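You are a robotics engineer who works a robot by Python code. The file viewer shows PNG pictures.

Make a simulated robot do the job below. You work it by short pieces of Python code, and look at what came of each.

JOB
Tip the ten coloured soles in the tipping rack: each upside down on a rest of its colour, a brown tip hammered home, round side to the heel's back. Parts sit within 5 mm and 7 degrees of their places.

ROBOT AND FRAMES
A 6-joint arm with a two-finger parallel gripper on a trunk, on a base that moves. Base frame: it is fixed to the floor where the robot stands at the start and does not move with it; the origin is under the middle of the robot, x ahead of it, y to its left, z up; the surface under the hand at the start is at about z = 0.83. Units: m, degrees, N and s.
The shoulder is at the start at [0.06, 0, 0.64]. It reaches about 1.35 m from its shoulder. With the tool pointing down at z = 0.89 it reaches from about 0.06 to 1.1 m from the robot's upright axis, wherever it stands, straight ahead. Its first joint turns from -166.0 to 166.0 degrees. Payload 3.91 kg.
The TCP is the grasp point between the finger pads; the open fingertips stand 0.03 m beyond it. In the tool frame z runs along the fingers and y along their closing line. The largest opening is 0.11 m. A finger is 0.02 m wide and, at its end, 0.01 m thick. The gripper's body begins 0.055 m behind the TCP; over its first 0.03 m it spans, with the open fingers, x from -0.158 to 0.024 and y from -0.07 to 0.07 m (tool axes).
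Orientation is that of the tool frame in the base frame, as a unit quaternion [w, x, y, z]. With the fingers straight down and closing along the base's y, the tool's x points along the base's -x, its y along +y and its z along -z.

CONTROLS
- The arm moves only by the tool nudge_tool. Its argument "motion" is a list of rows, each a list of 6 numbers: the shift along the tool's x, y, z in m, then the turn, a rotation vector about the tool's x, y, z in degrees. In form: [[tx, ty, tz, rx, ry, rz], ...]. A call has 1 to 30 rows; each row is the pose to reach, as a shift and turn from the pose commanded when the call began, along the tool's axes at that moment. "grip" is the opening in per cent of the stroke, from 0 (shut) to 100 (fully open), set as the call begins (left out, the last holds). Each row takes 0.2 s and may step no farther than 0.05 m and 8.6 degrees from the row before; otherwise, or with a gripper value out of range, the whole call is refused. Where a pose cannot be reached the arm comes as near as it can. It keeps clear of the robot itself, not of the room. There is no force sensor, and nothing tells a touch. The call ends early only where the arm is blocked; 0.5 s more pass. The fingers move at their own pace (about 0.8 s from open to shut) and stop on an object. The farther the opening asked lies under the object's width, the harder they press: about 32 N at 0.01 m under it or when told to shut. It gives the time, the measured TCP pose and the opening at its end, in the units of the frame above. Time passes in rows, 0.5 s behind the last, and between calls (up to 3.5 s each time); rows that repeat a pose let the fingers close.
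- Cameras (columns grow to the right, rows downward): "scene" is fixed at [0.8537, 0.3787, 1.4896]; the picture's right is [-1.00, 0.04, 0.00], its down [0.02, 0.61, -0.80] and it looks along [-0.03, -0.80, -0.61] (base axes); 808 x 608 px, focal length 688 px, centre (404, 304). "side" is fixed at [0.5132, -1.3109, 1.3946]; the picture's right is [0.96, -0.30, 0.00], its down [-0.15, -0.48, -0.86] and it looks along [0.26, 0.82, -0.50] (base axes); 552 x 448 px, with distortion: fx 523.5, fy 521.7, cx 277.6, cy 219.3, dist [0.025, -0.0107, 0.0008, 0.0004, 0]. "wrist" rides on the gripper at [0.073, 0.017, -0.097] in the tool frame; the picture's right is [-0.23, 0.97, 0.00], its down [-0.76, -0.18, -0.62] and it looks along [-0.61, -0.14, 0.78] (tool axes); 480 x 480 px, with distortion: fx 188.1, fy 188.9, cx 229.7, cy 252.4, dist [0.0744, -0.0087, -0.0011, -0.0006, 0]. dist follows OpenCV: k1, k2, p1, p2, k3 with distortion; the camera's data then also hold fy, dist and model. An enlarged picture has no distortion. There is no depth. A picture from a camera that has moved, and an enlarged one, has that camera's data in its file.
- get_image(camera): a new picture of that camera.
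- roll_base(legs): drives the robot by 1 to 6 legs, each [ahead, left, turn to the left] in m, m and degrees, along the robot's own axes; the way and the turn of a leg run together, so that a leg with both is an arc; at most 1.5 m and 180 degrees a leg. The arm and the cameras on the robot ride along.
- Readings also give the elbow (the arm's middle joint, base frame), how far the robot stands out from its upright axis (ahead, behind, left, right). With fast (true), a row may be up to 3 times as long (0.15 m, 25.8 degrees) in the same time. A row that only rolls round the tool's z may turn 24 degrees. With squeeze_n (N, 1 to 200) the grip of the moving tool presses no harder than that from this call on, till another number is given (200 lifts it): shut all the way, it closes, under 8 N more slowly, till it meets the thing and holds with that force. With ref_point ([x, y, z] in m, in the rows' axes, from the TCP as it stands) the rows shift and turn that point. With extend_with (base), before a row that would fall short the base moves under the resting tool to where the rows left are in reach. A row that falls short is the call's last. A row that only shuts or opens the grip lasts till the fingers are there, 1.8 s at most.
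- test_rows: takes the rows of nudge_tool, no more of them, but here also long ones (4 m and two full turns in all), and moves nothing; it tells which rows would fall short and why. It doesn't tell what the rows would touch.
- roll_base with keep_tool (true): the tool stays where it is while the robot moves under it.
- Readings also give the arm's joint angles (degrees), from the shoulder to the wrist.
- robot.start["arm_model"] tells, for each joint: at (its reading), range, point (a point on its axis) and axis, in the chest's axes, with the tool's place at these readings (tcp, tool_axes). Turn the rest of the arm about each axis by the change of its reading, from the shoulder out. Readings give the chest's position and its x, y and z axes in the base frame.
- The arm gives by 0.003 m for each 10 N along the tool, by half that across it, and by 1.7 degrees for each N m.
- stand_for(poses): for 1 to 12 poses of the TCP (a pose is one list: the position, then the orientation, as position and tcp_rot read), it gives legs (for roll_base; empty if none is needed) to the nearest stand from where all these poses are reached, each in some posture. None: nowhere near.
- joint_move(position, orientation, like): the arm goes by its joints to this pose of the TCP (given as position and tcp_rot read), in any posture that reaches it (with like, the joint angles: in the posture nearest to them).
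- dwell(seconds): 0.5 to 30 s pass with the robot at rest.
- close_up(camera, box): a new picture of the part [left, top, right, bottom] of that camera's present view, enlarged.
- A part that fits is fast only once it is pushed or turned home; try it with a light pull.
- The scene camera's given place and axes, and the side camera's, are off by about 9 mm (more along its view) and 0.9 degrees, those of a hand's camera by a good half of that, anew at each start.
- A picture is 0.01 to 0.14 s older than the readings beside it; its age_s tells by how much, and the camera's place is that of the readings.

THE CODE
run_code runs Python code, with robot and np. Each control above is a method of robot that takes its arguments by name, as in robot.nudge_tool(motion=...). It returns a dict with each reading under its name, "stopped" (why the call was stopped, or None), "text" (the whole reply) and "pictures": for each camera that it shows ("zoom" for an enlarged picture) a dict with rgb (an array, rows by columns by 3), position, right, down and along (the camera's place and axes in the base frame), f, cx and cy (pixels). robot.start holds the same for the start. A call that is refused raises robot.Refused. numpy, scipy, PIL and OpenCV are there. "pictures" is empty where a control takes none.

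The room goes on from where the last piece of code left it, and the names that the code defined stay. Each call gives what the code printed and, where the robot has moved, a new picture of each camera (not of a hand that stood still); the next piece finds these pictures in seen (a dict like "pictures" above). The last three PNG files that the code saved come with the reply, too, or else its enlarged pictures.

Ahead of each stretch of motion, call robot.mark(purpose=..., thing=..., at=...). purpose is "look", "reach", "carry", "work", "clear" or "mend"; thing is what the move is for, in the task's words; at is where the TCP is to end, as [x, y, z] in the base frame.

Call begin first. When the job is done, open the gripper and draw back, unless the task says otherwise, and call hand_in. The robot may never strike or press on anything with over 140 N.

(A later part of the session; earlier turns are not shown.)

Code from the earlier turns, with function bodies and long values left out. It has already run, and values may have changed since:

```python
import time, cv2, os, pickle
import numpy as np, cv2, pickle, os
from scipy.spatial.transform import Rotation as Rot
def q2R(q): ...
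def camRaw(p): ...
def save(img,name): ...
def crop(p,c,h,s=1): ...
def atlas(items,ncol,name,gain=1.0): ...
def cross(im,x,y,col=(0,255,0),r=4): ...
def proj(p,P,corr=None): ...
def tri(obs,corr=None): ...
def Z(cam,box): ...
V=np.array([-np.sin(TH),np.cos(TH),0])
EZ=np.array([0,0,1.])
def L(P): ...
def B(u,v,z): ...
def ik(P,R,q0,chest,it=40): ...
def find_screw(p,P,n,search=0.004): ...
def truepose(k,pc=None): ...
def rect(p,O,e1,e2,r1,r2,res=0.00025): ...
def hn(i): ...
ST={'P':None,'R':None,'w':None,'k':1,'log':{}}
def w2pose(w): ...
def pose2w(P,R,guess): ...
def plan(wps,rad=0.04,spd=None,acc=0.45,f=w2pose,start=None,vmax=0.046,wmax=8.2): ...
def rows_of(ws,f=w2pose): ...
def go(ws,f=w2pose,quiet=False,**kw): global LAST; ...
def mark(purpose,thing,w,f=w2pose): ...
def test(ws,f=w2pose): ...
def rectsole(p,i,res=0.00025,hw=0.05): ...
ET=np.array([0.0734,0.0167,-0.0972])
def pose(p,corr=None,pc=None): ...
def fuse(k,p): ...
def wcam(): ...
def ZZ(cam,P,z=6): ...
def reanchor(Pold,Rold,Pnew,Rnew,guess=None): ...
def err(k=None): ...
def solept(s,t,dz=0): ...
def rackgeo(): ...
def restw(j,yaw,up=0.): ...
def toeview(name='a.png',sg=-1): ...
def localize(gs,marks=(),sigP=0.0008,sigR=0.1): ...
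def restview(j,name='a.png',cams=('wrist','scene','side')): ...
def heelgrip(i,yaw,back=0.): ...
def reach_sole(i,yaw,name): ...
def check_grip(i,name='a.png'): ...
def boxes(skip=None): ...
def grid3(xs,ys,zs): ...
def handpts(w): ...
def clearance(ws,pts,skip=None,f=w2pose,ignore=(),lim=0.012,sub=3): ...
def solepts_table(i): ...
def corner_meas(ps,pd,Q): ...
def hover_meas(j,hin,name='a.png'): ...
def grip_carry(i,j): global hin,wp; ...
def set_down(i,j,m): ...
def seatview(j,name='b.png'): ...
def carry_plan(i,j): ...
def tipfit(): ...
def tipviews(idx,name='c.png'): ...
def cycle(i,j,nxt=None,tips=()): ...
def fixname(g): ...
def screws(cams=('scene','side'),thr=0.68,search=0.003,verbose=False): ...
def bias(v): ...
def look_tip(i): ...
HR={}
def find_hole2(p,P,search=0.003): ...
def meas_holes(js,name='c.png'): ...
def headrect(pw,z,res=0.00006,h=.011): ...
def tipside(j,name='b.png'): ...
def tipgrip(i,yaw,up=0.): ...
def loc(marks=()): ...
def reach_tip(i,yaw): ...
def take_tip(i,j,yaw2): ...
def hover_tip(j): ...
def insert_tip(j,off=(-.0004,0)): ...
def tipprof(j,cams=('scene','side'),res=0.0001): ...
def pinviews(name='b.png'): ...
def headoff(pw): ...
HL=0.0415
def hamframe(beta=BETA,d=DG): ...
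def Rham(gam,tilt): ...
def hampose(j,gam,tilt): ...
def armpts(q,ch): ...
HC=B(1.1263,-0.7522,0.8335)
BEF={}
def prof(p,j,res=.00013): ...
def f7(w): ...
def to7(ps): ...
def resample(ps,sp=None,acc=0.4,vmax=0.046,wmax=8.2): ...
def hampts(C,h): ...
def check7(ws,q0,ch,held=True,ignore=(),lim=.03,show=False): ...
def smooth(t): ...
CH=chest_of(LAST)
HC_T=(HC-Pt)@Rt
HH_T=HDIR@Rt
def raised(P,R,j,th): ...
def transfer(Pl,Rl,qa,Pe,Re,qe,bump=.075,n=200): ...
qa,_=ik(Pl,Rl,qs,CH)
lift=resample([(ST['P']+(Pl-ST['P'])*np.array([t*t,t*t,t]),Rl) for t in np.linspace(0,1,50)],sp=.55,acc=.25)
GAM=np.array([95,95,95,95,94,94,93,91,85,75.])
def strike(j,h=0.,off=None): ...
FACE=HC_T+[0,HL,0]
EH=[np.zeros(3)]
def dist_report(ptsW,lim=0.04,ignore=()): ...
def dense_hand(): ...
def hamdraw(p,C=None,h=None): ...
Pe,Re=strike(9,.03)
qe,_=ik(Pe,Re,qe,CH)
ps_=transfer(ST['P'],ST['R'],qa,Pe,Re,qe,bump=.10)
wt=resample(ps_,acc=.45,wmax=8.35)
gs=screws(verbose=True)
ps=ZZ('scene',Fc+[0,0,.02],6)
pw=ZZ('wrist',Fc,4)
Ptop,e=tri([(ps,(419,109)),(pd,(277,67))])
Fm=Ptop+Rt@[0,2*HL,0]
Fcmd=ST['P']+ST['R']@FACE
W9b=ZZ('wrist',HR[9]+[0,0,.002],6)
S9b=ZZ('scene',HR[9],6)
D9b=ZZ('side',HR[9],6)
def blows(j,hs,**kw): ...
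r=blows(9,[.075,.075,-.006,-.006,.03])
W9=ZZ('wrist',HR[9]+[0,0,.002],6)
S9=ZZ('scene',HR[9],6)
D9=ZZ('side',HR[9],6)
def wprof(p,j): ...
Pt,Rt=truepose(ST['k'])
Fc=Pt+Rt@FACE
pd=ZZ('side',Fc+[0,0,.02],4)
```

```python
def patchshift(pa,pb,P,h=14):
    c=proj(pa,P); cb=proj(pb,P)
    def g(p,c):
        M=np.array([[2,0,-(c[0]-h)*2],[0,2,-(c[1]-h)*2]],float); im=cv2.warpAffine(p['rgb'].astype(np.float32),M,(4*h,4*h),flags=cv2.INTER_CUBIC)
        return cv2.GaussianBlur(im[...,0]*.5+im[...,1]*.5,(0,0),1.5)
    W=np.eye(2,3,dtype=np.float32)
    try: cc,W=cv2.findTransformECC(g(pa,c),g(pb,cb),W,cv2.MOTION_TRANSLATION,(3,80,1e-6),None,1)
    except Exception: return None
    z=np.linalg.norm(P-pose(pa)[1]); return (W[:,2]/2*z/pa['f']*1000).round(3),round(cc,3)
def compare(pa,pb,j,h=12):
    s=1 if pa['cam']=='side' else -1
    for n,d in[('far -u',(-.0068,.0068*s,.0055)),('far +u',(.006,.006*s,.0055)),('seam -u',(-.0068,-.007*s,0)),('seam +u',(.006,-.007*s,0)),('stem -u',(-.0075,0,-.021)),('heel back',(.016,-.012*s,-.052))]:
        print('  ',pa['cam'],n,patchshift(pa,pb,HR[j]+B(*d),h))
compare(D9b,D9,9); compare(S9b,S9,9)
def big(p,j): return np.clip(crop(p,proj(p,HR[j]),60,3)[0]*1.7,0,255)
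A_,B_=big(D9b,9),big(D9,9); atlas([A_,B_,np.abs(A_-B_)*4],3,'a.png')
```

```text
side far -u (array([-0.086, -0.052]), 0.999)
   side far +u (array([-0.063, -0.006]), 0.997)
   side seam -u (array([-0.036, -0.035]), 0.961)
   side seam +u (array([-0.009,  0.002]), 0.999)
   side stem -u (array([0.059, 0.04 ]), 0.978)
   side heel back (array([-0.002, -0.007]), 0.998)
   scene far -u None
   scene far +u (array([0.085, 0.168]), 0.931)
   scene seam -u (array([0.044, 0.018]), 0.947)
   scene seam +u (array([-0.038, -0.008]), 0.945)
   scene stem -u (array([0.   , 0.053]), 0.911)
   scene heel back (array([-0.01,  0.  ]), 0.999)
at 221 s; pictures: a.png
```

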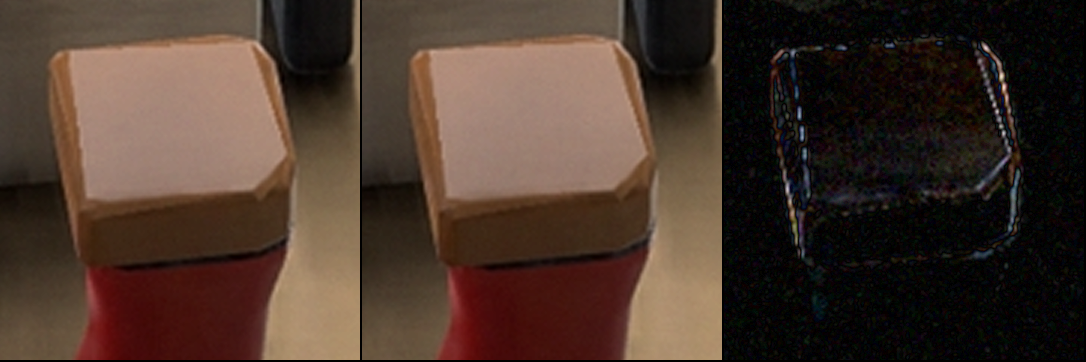

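```python
def topface(p,P):
    """centre of the hammer's upper face near P, by its rim"""
    return find_ring_inv(p,P)
W9b,S9b,D9b=W9,S9,D9; hb=ZZ('wrist',truepose(ST['k'])[0]+truepose(ST['k'])[1]@[-.04,0,.045],3)
r=blows(9,[.09,.09,-.012,-.012,.09]); print(r['elbow'])
r2=robot.get_image(camera='wrist'); print(r2['text'][:300])
S9=ZZ('scene',HR[9],6); D9=ZZ('side',HR[9],6)
compare(D9b,D9,9)
A_,B_=big(D9b,9),big(D9,9); A2,B2=big(S9b,9),big(S9,9); atlas([A_,B_,np.abs(A_-B_)*4,A2,B2,np.abs(A2-B2)*4],3,'a.png')
ha=ZZ('wrist',truepose(ST['k'])[0]+truepose(ST['k'])[1]@[-.04,0,.045],3); atlas([hb['rgb'],ha['rgb']],2,'b.png',1.6); print(hb['cx'],ha['cx'],hb['cy'],ha['cy'])
print('cam z now vs reading',camRaw(ha)[1]-(np.array(r['position'])+q2R(r['tcp_rot'])@ET))
```

```text
k 122 t 223.3 rows 5 read-cmd mm [ 0.4  0.7 -1.5] deg [-0.12  0.27  0.28] grip 0.024 q [33.1, 6.4, 0.0, 110.9, 93.5, 100.8, 155.7] stopped None
[0.1788, -0.8846, 1.2235]
taken
   side far -u (array([-0.021, -0.007]), 0.996)
   side far +u (array([0.019, 0.001]), 0.997)
   side seam -u (array([-0.031,  0.019]), 0.972)
   side seam +u (array([-0.007, -0.006]), 0.999)
   side stem -u (array([ 0.065, -0.065]), 0.999)
   side heel back None
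212.4 212.4 229.0 229.0
cam z now vs reading [-0.0032 -0.0009  0.0009]
at 223 s; pictures: scene, wrist, side, a.png, b.png
```

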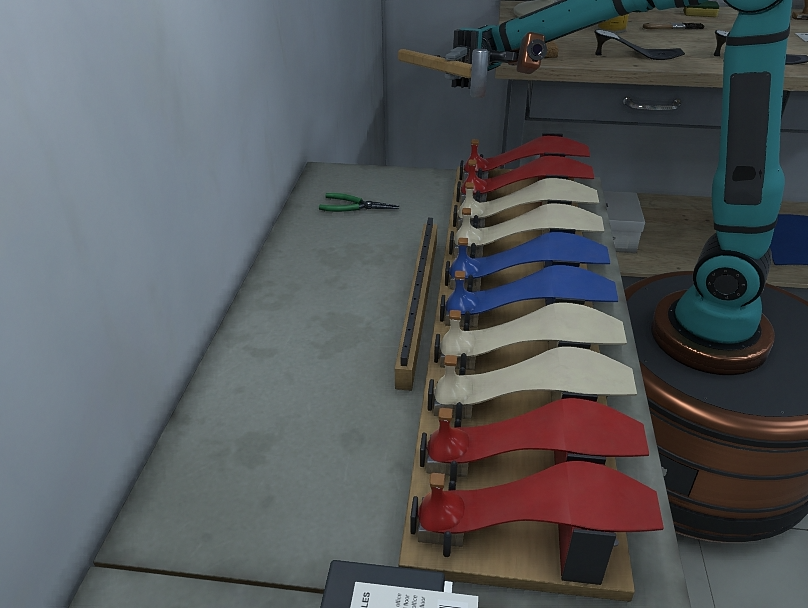

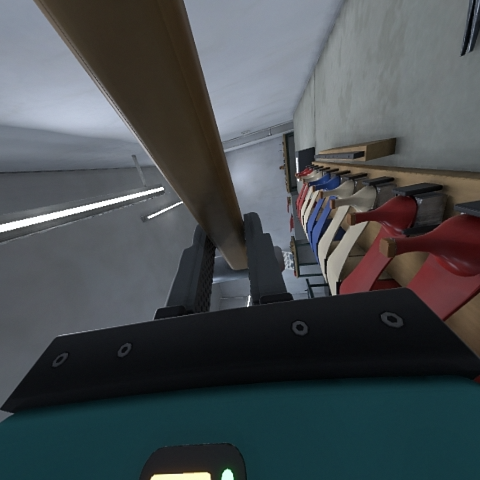

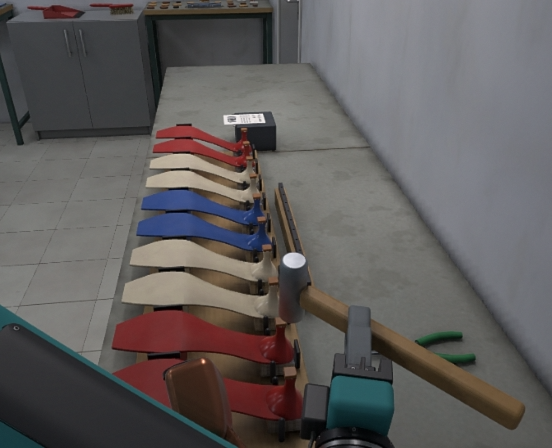

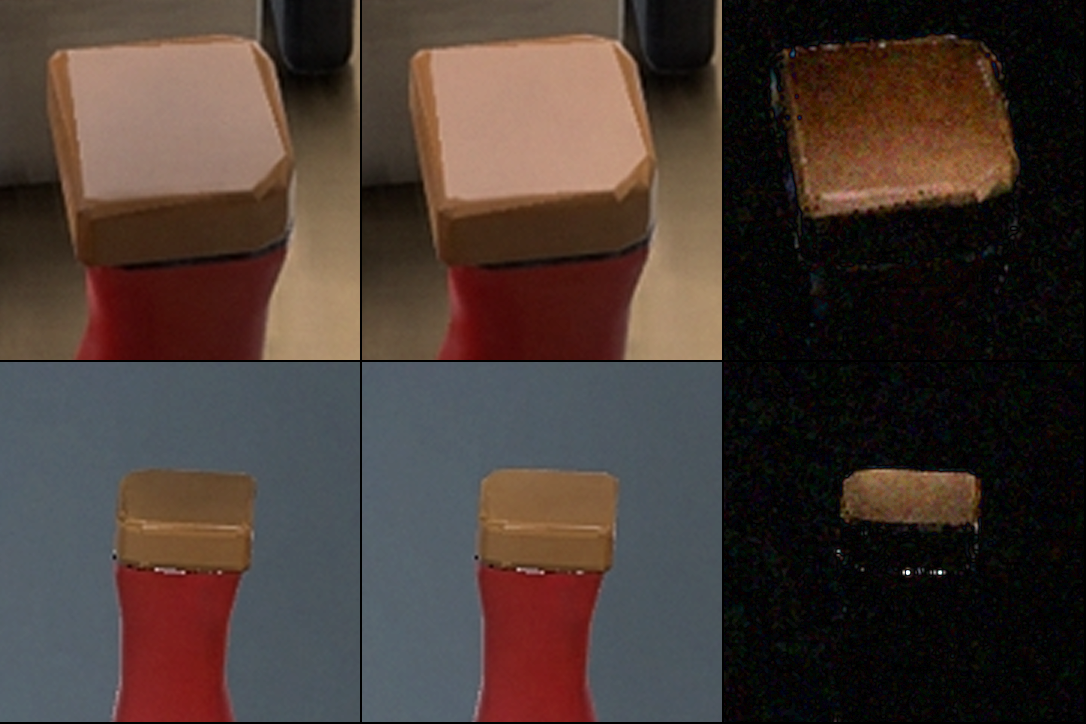

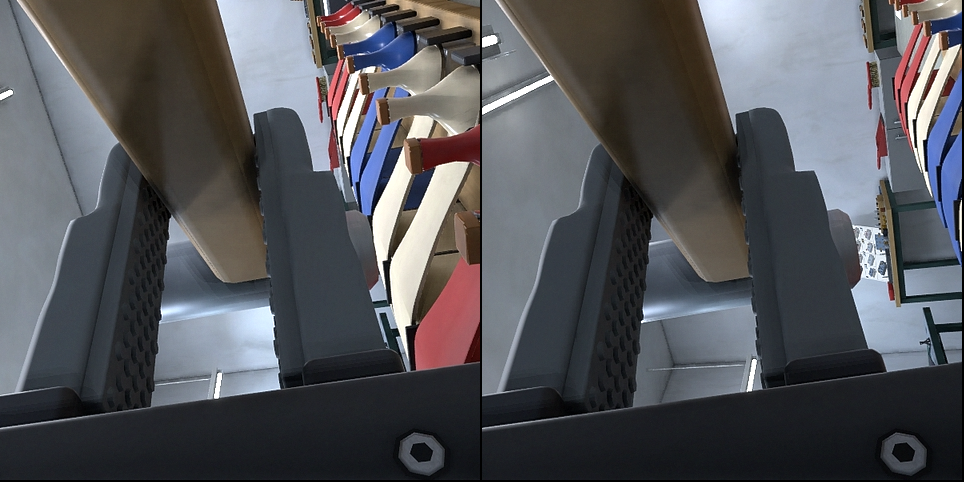

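```python
print('grip diff',np.abs(hb['rgb'][120:300,150:280].astype(float)-ha['rgb'][120:300,150:280]).mean())
r0=robot.get_image(camera='side'); print(r0.keys())
W9b,S9b,D9b=W9,S9,D9
r=blows(9,[-.008])
S9=ZZ('scene',HR[9]+[0,0,.03],6); D9=ZZ('side',HR[9],6); hc=ZZ('wrist',truepose(ST['k'])[0]+truepose(ST['k'])[1]@[-.04,0,.045],3)
Pt,Rt=truepose(ST['k']); print('face by reading rel tip',L(Pt+Rt@FACE-HR[9]-[0,0,.0055])*1000)
save(hamdraw(S9),'a.png'); atlas([ha['rgb'],hc['rgb']],2,'b.png',1.6)
```

```text
grip diff 5.130356125356125
dict_keys(['stopped', 'text', 'taken', 'pictures'])
k 123 t 224.1 rows 1 read-cmd mm [-0.9 -0.6  3.1] deg [ 2.25  1.06 -0.43] grip 0.0238 q [32.6, 8.4, 0.0, 115.0, 87.1, 96.5, 147.7] stopped None
face by reading rel tip [-0.1714  3.7873 -0.4086]
at 224 s; pictures: scene, wrist, side, a.png, b.png
```

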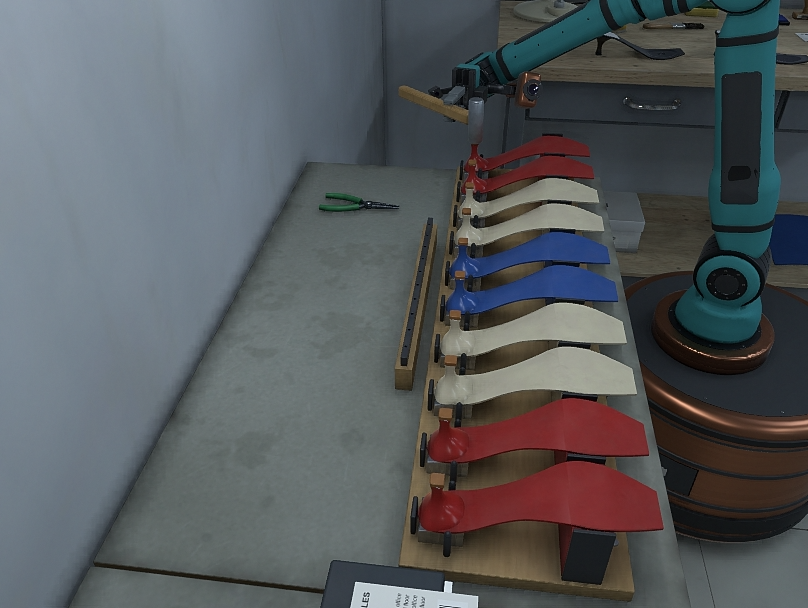

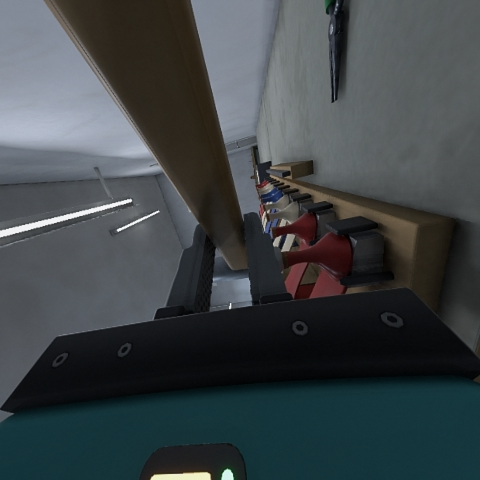

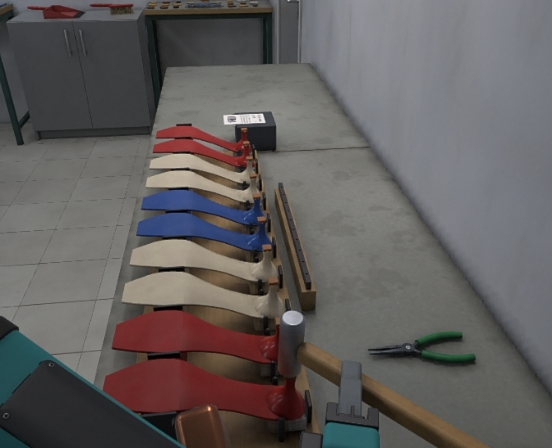

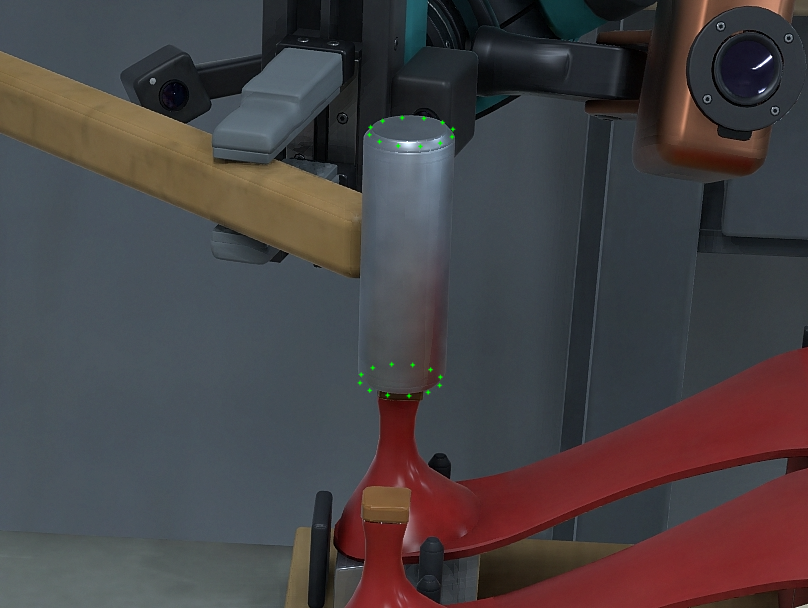

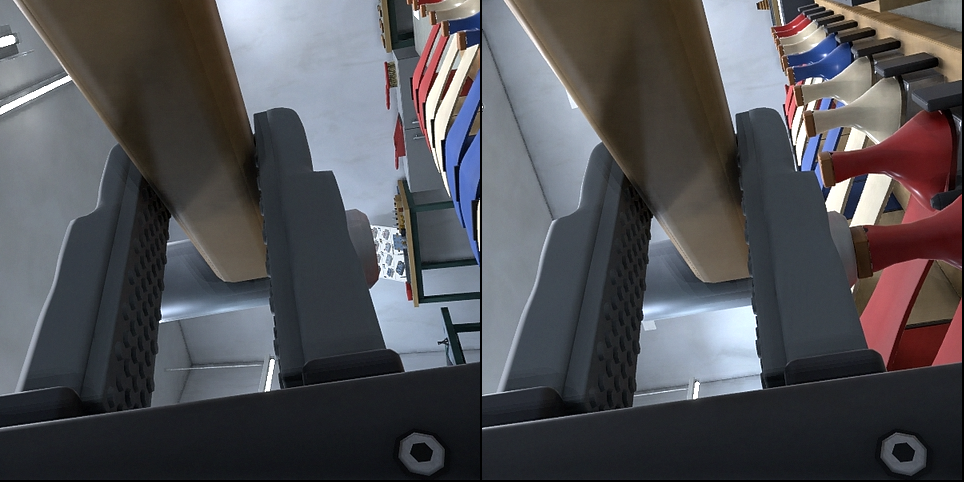

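```python
Wl=ZZ('wrist',HR[9],6); Sl=ZZ('scene',HR[9],6)
r=blows(9,[.03])
S9=ZZ('scene',HR[9],6); D9=ZZ('side',HR[9],6); W9=ZZ('wrist',HR[9],6)
compare(D9b,D9,9)
A_,B_=big(D9b,9),big(D9,9); atlas([A_,B_,np.abs(A_-B_)*4,big(Wl,9),big(Sl,9),big(S9,9)],3,'a.png')
```

```text
k 124 t 224.8 rows 1 read-cmd mm [ 0.3 -1.3 -0.9] deg [-0.1   0.39  0.24] grip 0.0234 q [32.8, 7.5, 0.0, 113.1, 88.3, 98.1, 150.2] stopped None
   side far -u (array([ 0.021, -0.126]), 0.987)
   side far +u (array([ 0.003, -0.035]), 0.995)
   side seam -u (array([-0.026, -0.089]), 0.972)
   side seam +u (array([-0.04 , -0.001]), 0.997)
   side stem -u (array([ 0.021, -0.077]), 0.991)
   side heel back None
at 225 s; pictures: scene, wrist, side, a.png
```

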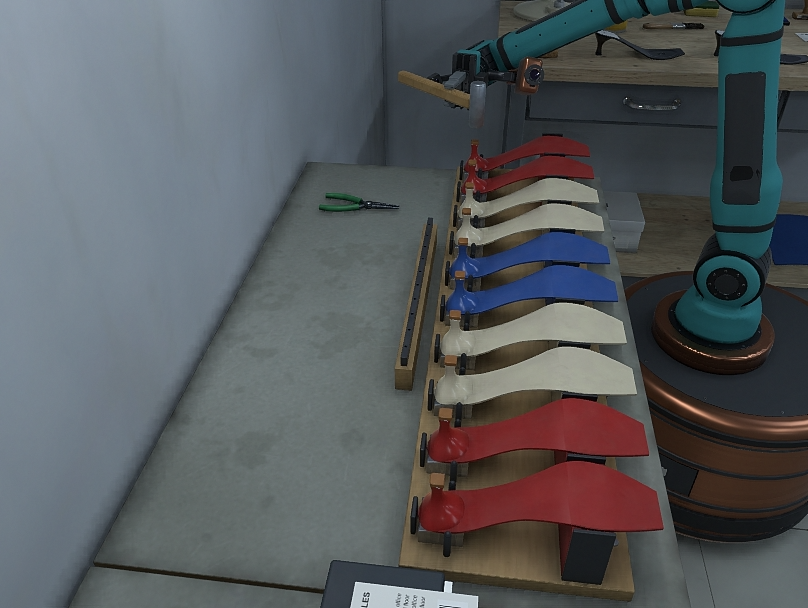

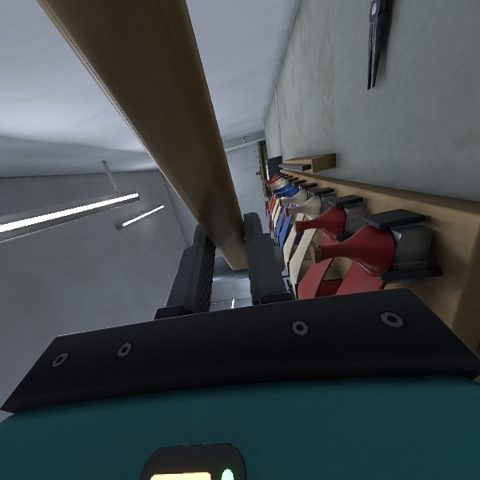

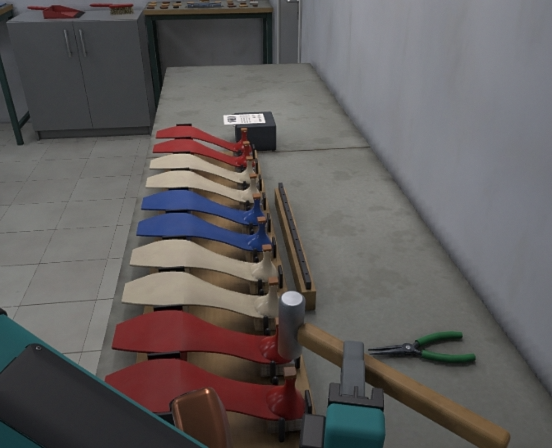

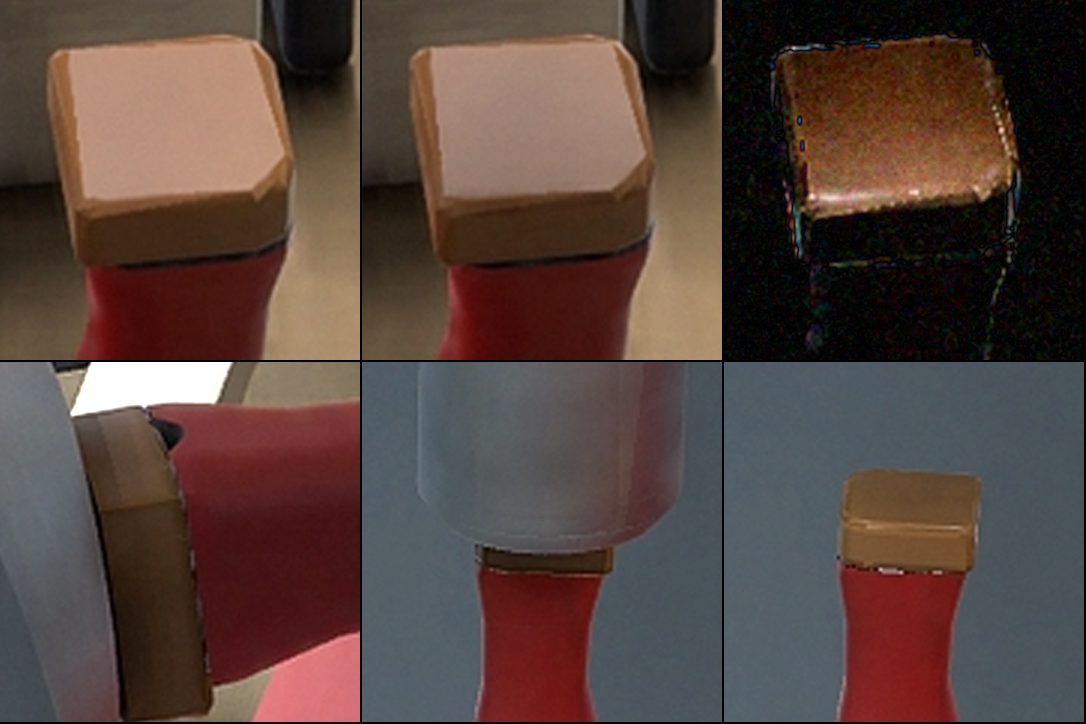

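```python
from scipy.signal import lfilter
dt=0.002
def filt(x,model):
    for kind,T in model:
        if kind=='p': a=np.exp(-dt/T); x=lfilter([1-a],[1,-a],x-x[0])+x[0]
        elif kind=='f': n=int(T/dt); x=lfilter(np.ones(n)/n,[1],x-x[0])+x[0]
    return x
MODELS={'2x.05':[('p',.05),('p',.05)],'2x.062':[('p',.062),('p',.062)],'2x.075':[('p',.075),('p',.075)],'fir+.08':[('f',.1),('p',.08)],'fir+2x.05':[('f',.1),('p',.05),('p',.05)],'fir.2+.05':[('f',.2),('p',.05)],'3x.05':[('p',.05)]*3}
def sim(hs,model):
    t=np.arange(0,.2*len(hs)+.6,dt); x=filt(np.interp(t,np.arange(len(hs))*.2,hs),model); i=np.where(x<0)[0]
    return (round(-(x[i[0]]-x[i[0]-1])/dt,2) if len(i) else 0),round(-x.min()*1000,1)
print(list(MODELS))
for hs in([.03,.075,.075,-.006,-.006,.03],[.03,.09,.09,-.012,-.012,.09],[.09,-.008],[.11,-.022,-.022,.11],[.12,-.028,-.028,.12],[.12,-.035,-.015,.12],[.11,-.045,0,.11],[.11,-.05,.02,.11],[.10,-.055,.10],[.15,.09,-.055,.04,.12]):
    print(hs,[sim(hs,m) for m in MODELS.values()].__repr__().replace('np.float64',''))
save(np.zeros((8,8,3)),'a.png')
```

```text
['2x.05', '2x.062', '2x.075', 'fir+.08', 'fir+2x.05', 'fir.2+.05', '3x.05']
[0.03, 0.075, 0.075, -0.006, -0.006, 0.03] [((0.09), (4.5)), ((0.08), (2.8)), ((0.04), (0.7)), ((0.07), (3.0)), ((0.09), (3.9)), ((0.12), (4.1)), ((0.08), (2.9))]
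[0.03, 0.09, 0.09, -0.012, -0.012, 0.09] [((0.18), (9.8)), ((0.15), (7.4)), ((0.12), (4.2)), ((0.15), (7.7)), ((0.18), (8.7)), ((0.21), (8.9)), ((0.15), (7.3))]
[0.09, -0.008] [((0.12), (8.0)), ((0.1), (8.0)), ((0.08), (8.0)), ((0.1), (8.0)), ((0.12), (8.0)), ((0.15), (8.0)), ((0.11), (8.0))]
[0.11, -0.022, -0.022, 0.11] [((0.32), (19.2)), ((0.26), (16.1)), ((0.22), (11.8)), ((0.27), (16.4)), ((0.31), (17.8)), ((0.33), (18.0)), ((0.27), (15.9))]
[0.12, -0.028, -0.028, 0.12] [((0.39), (24.9)), ((0.33), (21.3)), ((0.27), (16.6)), ((0.35), (21.7)), ((0.38), (23.3)), ((0.4), (23.5)), ((0.33), (21.2))]
[0.12, -0.035, -0.015, 0.12] [((0.44), (20.5)), ((0.33), (17.1)), ((0.25), (12.6)), ((0.38), (17.7)), ((0.4), (19.7)), ((0.41), (21.0)), ((0.34), (17.4))]
[0.11, -0.045, 0, 0.11] [((0.51), (21.8)), ((0.38), (16.7)), ((0.28), (11.5)), ((0.45), (18.2)), ((0.47), (20.4)), ((0.44), (21.7)), ((0.38), (17.0))]
[0.11, -0.05, 0.02, 0.11] [((0.55), (20.6)), ((0.4), (14.3)), ((0.25), (7.9)), ((0.47), (16.5)), ((0.49), (18.6)), ((0.43), (19.0)), ((0.39), (14.3))]
[0.1, -0.055, 0.1] [((0.57), (15.3)), ((0.35), (7.0)), (0, (-1.1)), ((0.43), (10.6)), ((0.45), (11.4)), ((0.33), (8.1)), ((0.3), (5.9))]
[0.15, 0.09, -0.055, 0.04, 0.12] [((0.6), (23.0)), ((0.45), (15.8)), ((0.29), (8.4)), ((0.51), (18.5)), ((0.51), (20.4)), ((0.44), (19.5)), ((0.43), (15.5))]
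at 225 s; pictures: a.png
```

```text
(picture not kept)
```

```python
TILT=2.0
def strike(j,h=0.,off=None):
    R,a=Rham(GAM[j],TILT); P=HR[j]+[0,0,.0055]-R@FACE-(EH[0] if off is None else off)
    P,R=raised(P,R,j,np.degrees(np.arcsin(.45*h/.277))); return P+EZ*.55*h,R
hs=[.10,.10,-.042,.008,.10]
print([sim([.03]+hs,m) for m in MODELS.values()].__repr__().replace('np.float64',''))
W9b,S9b,D9b=W9,S9,D9; hb=ZZ('wrist',truepose(ST['k'])[0]+truepose(ST['k'])[1]@[-.04,0,.045],3)
Ptop=strike(9,.10)[0]+strike(9,.10)[1]@(HC_T-[0,HL,0]); p0_=dict(robot.start['pictures']['side'],cam='side'); uv=proj(p0_,Ptop); box=[uv[0]-46,uv[1]-37,uv[0]+46,uv[1]+37]
r=blows(9,hs); e1=Z('side',box); time.sleep(1); e2=Z('side',box); print(e1['age_s'],e2['age_s'])
S9=ZZ('scene',HR[9],6); D9=ZZ('side',HR[9],6); ha=ZZ('wrist',truepose(ST['k'])[0]+truepose(ST['k'])[1]@[-.04,0,.045],3)
print('tail',patchshift(e1,e2,Ptop,70)); compare(D9b,D9,9)
A_,B_=big(D9b,9),big(D9,9); atlas([A_,B_,np.abs(A_-B_)*4],3,'a.png'); atlas([hb['rgb'],ha['rgb']],2,'b.png',1.6)
```

```text
[((0.47), (18.5)), ((0.35), (13.4)), ((0.23), (8.3)), ((0.41), (15.1)), ((0.43), (17.1)), ((0.39), (17.9)), ((0.35), (13.6))]
k 125 t 226.4 rows 5 read-cmd mm [ 2.7  0.8 -2.2] deg [0.12 0.14 0.11] grip 0.0234 q [33.1, 6.1, 0.0, 109.7, 93.1, 100.3, 156.8] stopped None
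0.016 0.016
tail (array([ 0.   , -0.001]), 1.0)
   side far -u (array([0.007, 0.009]), 0.996)
   side far +u (array([ 0.016, -0.002]), 0.997)
   side seam -u (array([0.011, 0.009]), 0.991)
   side seam +u (array([0.002, 0.018]), 0.997)
   side stem -u (array([ 0.111, -0.085]), 0.972)
   side heel back (array([1.389, 0.016]), 0.88)
at 226 s; pictures: scene, wrist, side, a.png, b.png
```

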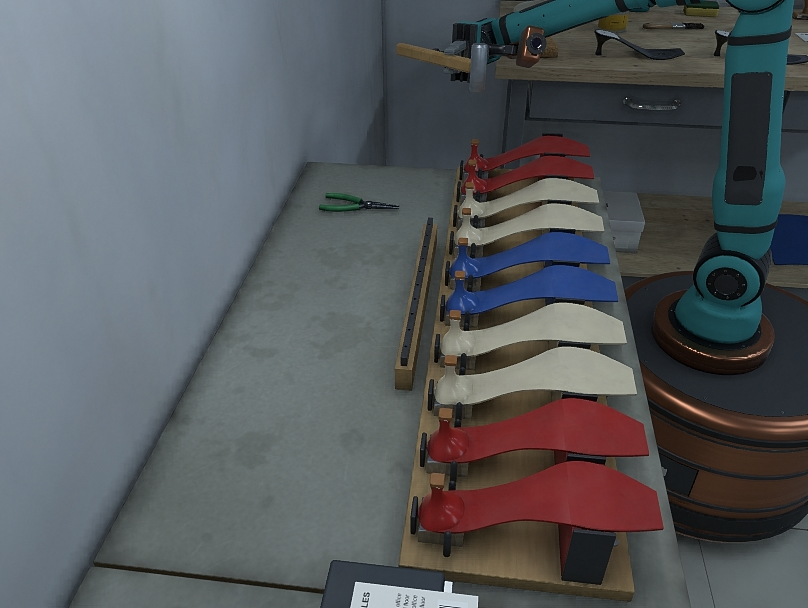

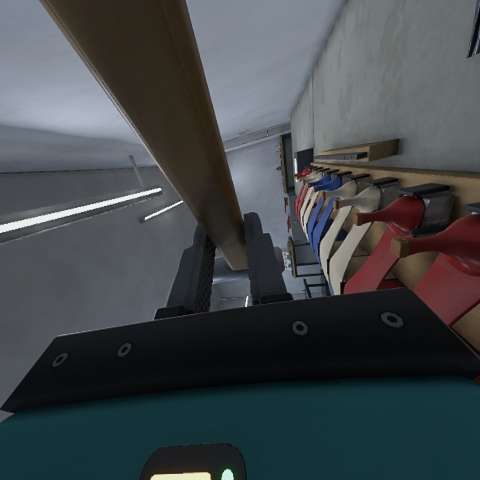

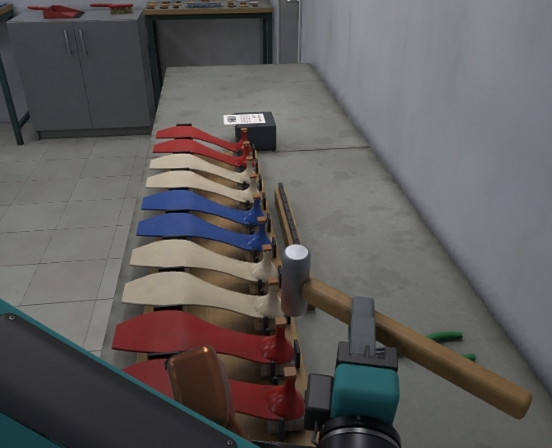

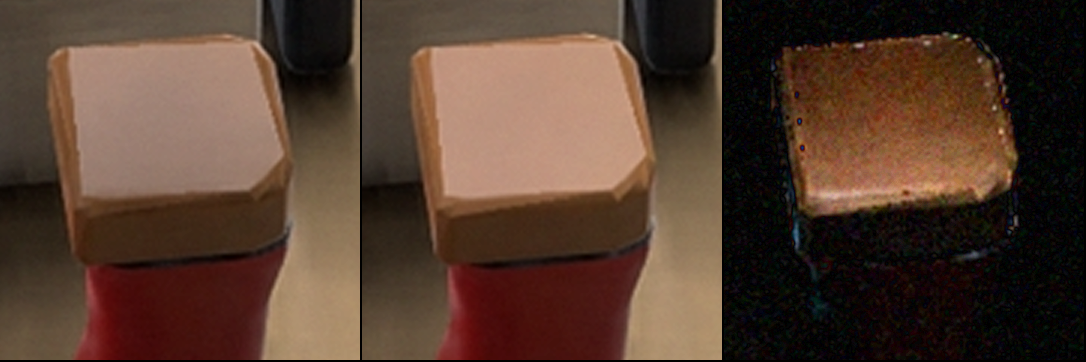

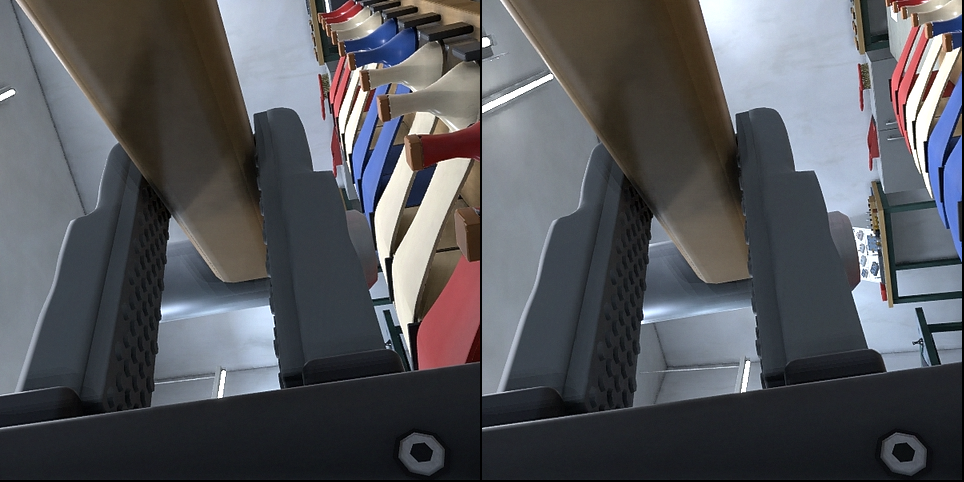

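```python
it=[]
for j,c in((8,'side'),(7,'side'),(3,'scene'),(0,'scene'),(9,'side')):
    p=ZZ(c,HR[j],6); A_,B_=big(BEF[j][c],j),big(p,j); it.append(cv2.resize(np.clip(np.abs(A_-B_)*4,0,255).astype(np.uint8),(240,240),interpolation=cv2.INTER_AREA)); print(j); compare(BEF[j][c],p,j)
atlas(it,5,'a.png')
```

```text
8
   side far -u (array([ 0.002, -0.001]), 0.999)
   side far +u (array([0.024, 0.008]), 0.99)
   side seam -u (array([0.015, 0.08 ]), 0.925)
   side seam +u (array([-0.001,  0.011]), 0.997)
   side stem -u (array([-0.009, -0.   ]), 0.997)
   side heel back (array([ 0.013, -0.015]), 0.994)
7
   side far -u (array([0.109, 0.008]), 0.985)
   side far +u (array([0.005, 0.003]), 0.997)
   side seam -u (array([ 0.007, -0.009]), 0.997)
   side seam +u (array([ 0.024, -0.03 ]), 0.988)
   side stem -u (array([0.001, 0.   ]), 1.0)
   side heel back (array([-0.471,  2.315]), 0.911)
3
   scene far -u (array([0.009, 0.001]), 0.999)
   scene far +u (array([-0.003,  0.001]), 1.0)
   scene seam -u (array([-0.002, -0.003]), 1.0)
   scene seam +u (array([-0.002,  0.002]), 1.0)
   scene stem -u (array([0.003, 0.007]), 1.0)
   scene heel back (array([-0.005, -0.007]), 1.0)
0
   scene far -u (array([-0.003,  0.   ]), 1.0)
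   scene far +u (array([-0.004,  0.002]), 0.999)
   scene seam -u (array([-0.012,  0.014]), 0.991)
   scene seam +u (array([-0.001,  0.004]), 0.999)
   scene stem -u (array([-0.101,  0.035]), 0.993)
   scene heel back (array([-0.024,  0.006]), 0.996)
9
   side far -u (array([-0.041, -0.194]), 0.994)
   side far +u (array([-0.015, -0.04 ]), 0.993)
   side seam -u (array([-0.134, -0.117]), 0.925)
   side seam +u (array([-0.087,  0.078]), 0.996)
   side stem -u (array([ 0.049, -0.155]), 0.997)
   side heel back (array([1.406, 0.025]), 0.871)
at 226 s; pictures: a.png
```

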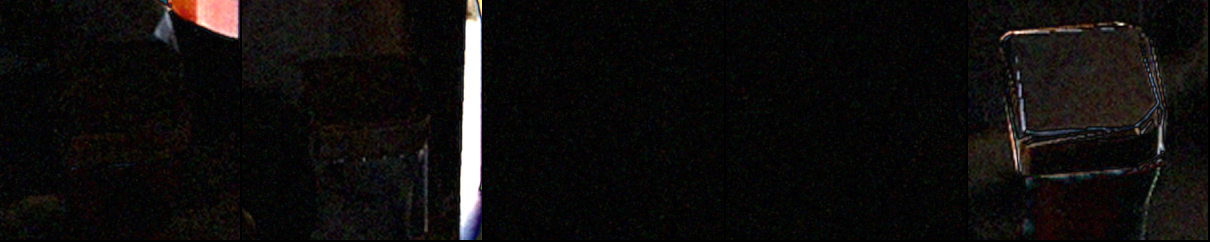

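```python
S9b,D9b=S9,D9
TILT=0.; r=blows(9,[-.008]); Sl2=ZZ('scene',HR[9],6)
TILT=2.; r=blows(9,[.10])
S9=ZZ('scene',HR[9],6); D9=ZZ('side',HR[9],6); compare(D9b,D9,9)
A_,B_=big(D9b,9),big(D9,9); A2,B2=big(S9b,9),big(S9,9); atlas([A_,B_,np.abs(A_-B_)*4,A2,B2,np.abs(A2-B2)*4],3,'a.png')
```

```text
k 126 t 227.1 rows 1 read-cmd mm [0.1 0.2 2.6] deg [ 2.01  0.99 -0.52] grip 0.0238 q [32.4, 8.4, 0.0, 114.9, 87.0, 96.3, 147.7] stopped None
k 127 t 227.8 rows 1 read-cmd mm [-0.3  1.3 -0.7] deg [-0.2   0.32 -0.04] grip 0.0237 q [33.2, 5.7, 0.0, 110.0, 92.9, 100.1, 157.0] stopped None
   side far -u (array([-0.031, -0.054]), 0.996)
   side far +u (array([-0.008, -0.017]), 0.999)
   side seam -u (array([-0.022, -0.03 ]), 0.966)
   side seam +u (array([-0.033, -0.025]), 0.995)
   side stem -u (array([0.079, 0.013]), 0.994)
   side heel back (array([-2.904, -0.173]), 0.653)
at 228 s; pictures: scene, wrist, side, a.png
```

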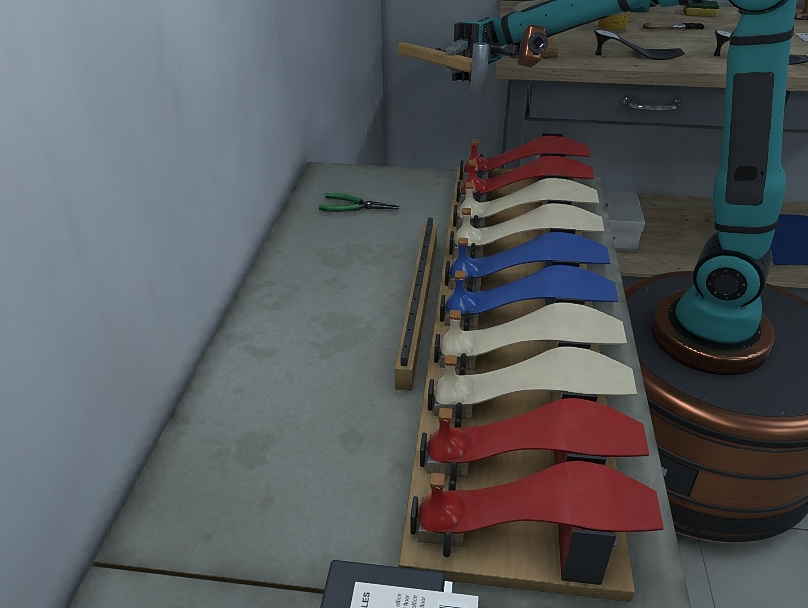

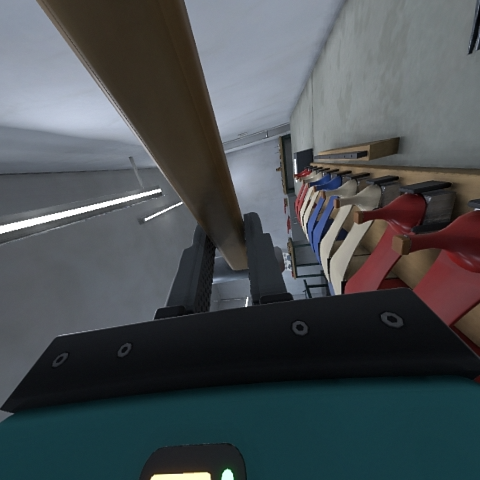

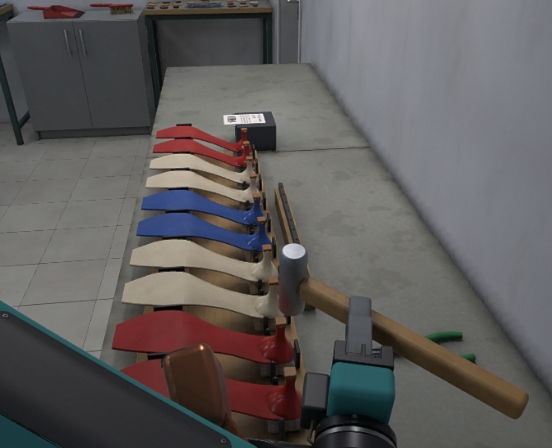

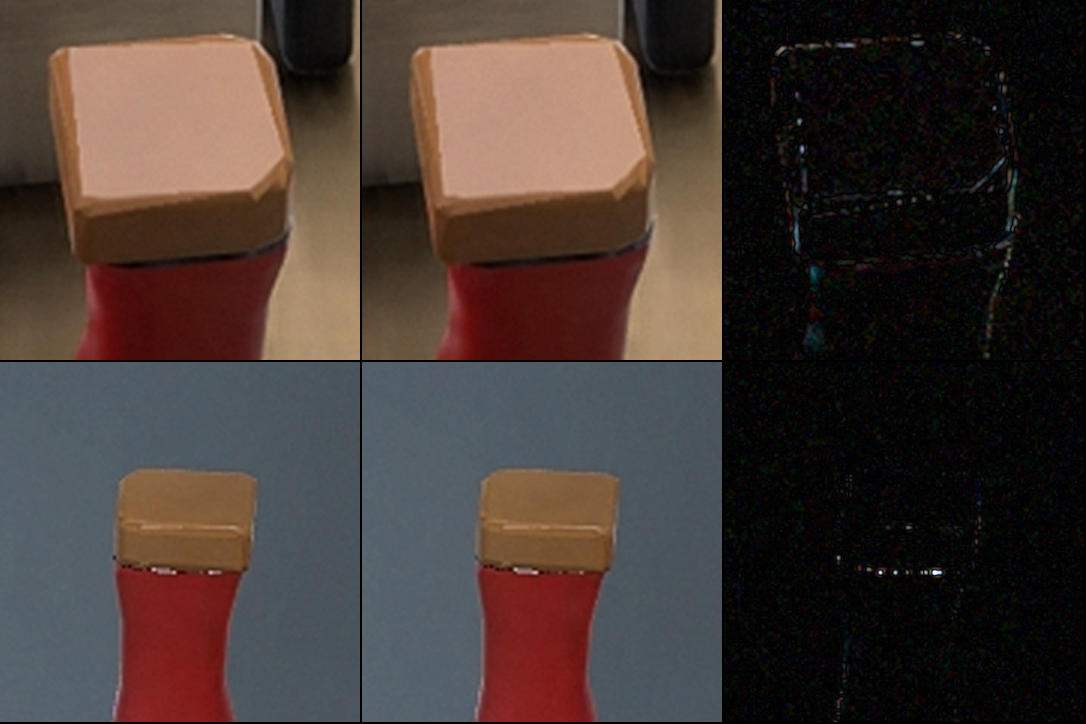

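```python
def mixpose(A,Bq,t):
    return A[0]+(Bq[0]-A[0])*t,Rot.from_rotvec(Rot.from_matrix(Bq[1]@A[1].T).as_rotvec()*t).as_matrix()@A[1]
def shift_to(j,h=.10):
    A=(ST['P'],ST['R']); Bq=strike(j,h); return resample([mixpose(A,Bq,t) for t in np.linspace(0,1,60)],acc=.7)
def face_meas(j,show=None):
    """true place of the hammer's upper face from both fixed cameras (bright disc)"""
    P=ST['P']+ST['R']@(HC_T-[0,HL,0])+EH[0]; n=-ST['R'][:,1]; obs=[]; it=[]
    for c in('scene','side'):
        p=ZZ(c,P,6); e1=np.cross(n,V); e1/=np.linalg.norm(e1); e2=np.cross(n,e1); res=.0002; hh=.022
        im=rect(p,P,e1,e2,(-hh,hh),(-hh,hh),res); g=cv2.GaussianBlur(im.astype(np.float32).mean(-1),(0,0),1.2)
        gx,gy=cv2.Sobel(g,cv2.CV_32F,1,0),cv2.Sobel(g,cv2.CV_32F,0,1); a=np.linspace(0,2*np.pi,72,endpoint=False); best=(-1,)
        for r_ in(.0108,.0112,.0116):
            for dx in np.arange(-25,26):
                X=np.round(110+dx+r_/res*np.cos(a)).astype(int)
                for dy in np.arange(-30,31):
                    Y=np.round(110+dy+r_/res*np.sin(a)).astype(int); s=np.sqrt(np.abs(gx[Y,X]*np.cos(a)+gy[Y,X]*np.sin(a))).mean()
                    if s>best[0]: best=(s,dx,dy,r_)
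        Q=P+best[1]*res*e1+best[2]*res*e2; obs.append((p,proj(p,Q))); im=np.clip(im*1.4,0,255).astype(np.uint8); cv2.circle(im,(110+int(best[1]),110+int(best[2])),int(best[3]/res),(0,255,0),1); it.append(im)
    Q,e=tri(obs); d=Q-P; print('face off mm',(L(d)*1000).round(1),'miss',round(e[0]*1000,2))
    return d,e[0],it
robot.mark(purpose='work',thing='brown tip',at=[round(float(x),4) for x in strike(8,0)[0]])
go(shift_to(8),f=f7); d,e,it=face_meas(8); atlas(it,2,'b.png')
if e<.0007 and np.linalg.norm(d)<.005: EH[0]=EH[0]+d*[.5,.5,1]
Db=ZZ('side',HR[8],6); Sb=ZZ('scene',HR[8],6)
r=blows(8,[-.042,.008,.10])
Da=ZZ('side',HR[8],6); Sa=ZZ('scene',HR[8],6); compare(Db,Da,8)
A_,B_=big(Db,8),big(Da,8); A2,B2=big(Sb,8),big(Sa,8); atlas([A_,B_,np.abs(A_-B_)*4,A2,B2,np.abs(A2-B2)*4],3,'a.png')
```

```text
k 128 t 229.0 rows 4 read-cmd mm [ 0.6  0.4 -0.2] deg [ 0.08  0.17 -0.16] grip 0.0237 q [23.5, 7.4, 0.0, 108.0, 93.1, 100.4, 157.2] stopped None
face off mm [1.  1.6 0.6] miss 0.11
k 129 t 230.1 rows 3 read-cmd mm [ 2.6 -1.6  0.4] deg [-0.18  0.32 -0.13] grip 0.0237 q [23.6, 7.5, 0.0, 107.8, 92.9, 100.5, 157.3] stopped None
   side far -u (array([-0.121, -0.018]), 0.994)
   side far +u (array([-0.024, -0.01 ]), 0.995)
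   side seam -u (array([-0.014, -0.016]), 0.979)
   side seam +u (array([-0.042, -0.047]), 0.98)
   side stem -u (array([ 0.018, -0.039]), 0.988)
   side heel back None
at 230 s; pictures: scene, wrist, side, b.png, a.png
```

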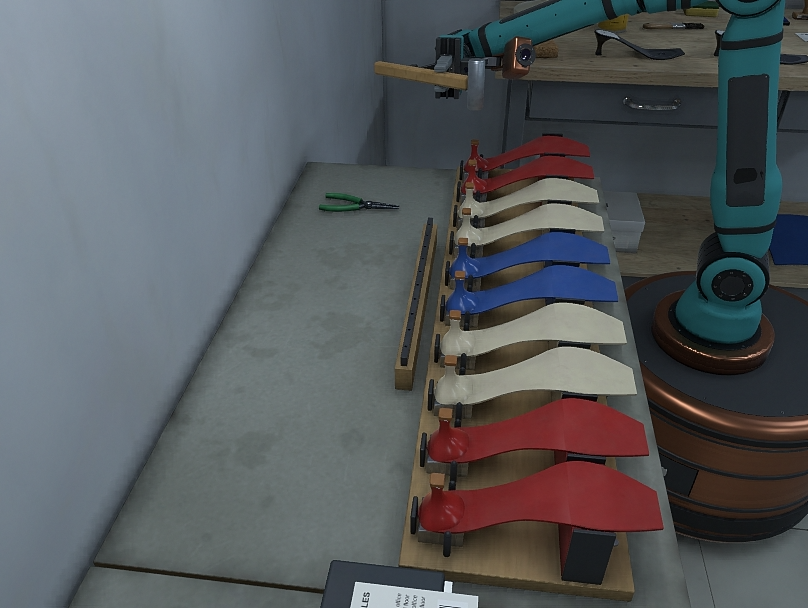

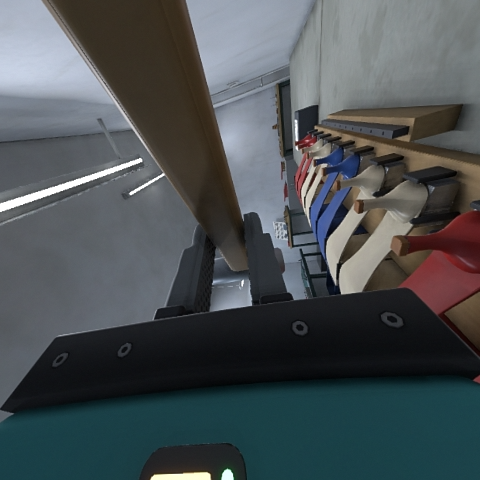

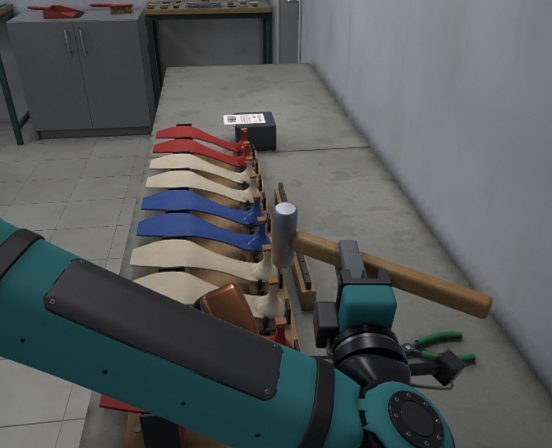

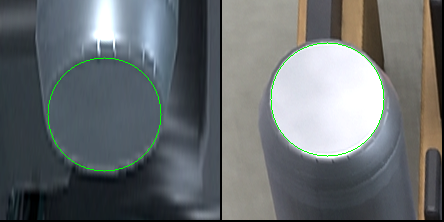

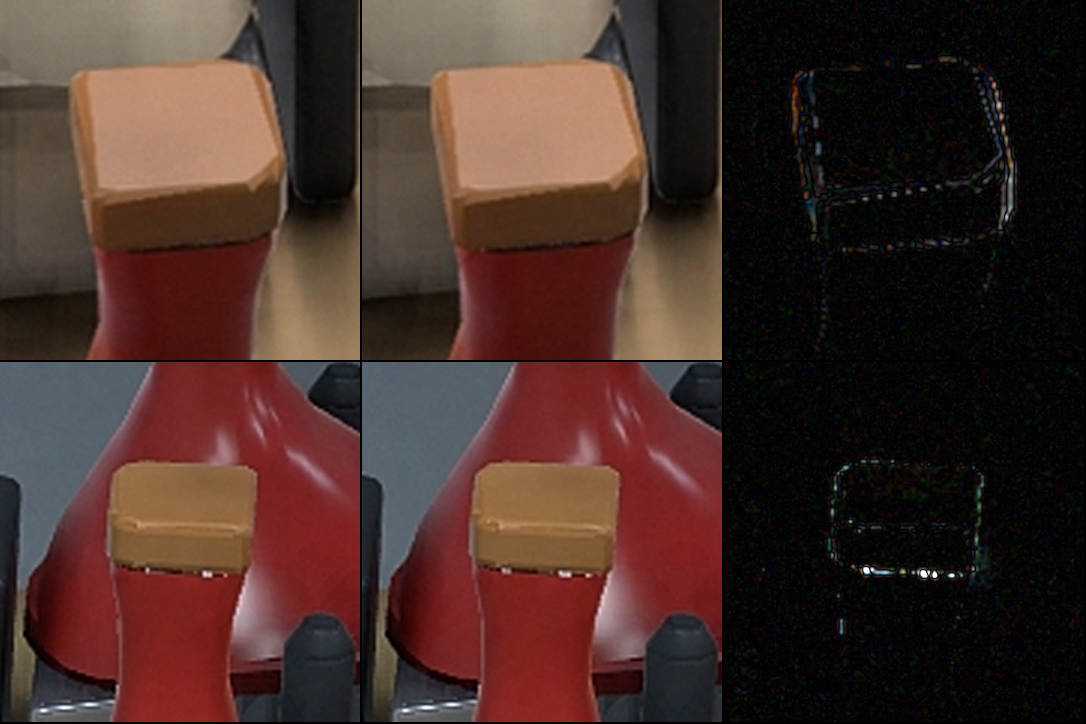

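```python
Db,Sb=Da,Sa
r=blows(8,[-.044,.006,.10])
Da=ZZ('side',HR[8],6); Sa=ZZ('scene',HR[8],6); compare(Db,Da,8)
A_,B_=big(Db,8),big(Da,8); A2,B2=big(Sb,8),big(Sa,8); atlas([np.abs(A_-B_)*4,np.abs(A2-B2)*4],2,'a.png')
```

```text
k 130 t 231.2 rows 3 read-cmd mm [ 1.6  0.9 -0.5] deg [0.14 0.48 0.19] grip 0.0237 q [23.6, 7.6, 0.0, 107.8, 92.9, 100.9, 157.5] stopped None
   side far -u (array([-0.18 , -0.014]), 0.995)
   side far +u (array([-0.078,  0.01 ]), 0.995)
   side seam -u (array([-0.035, -0.016]), 0.941)
   side seam +u (array([-0.072, -0.052]), 0.981)
   side stem -u (array([ 0.035, -0.039]), 0.982)
   side heel back None
at 231 s; pictures: scene, wrist, side, a.png
```

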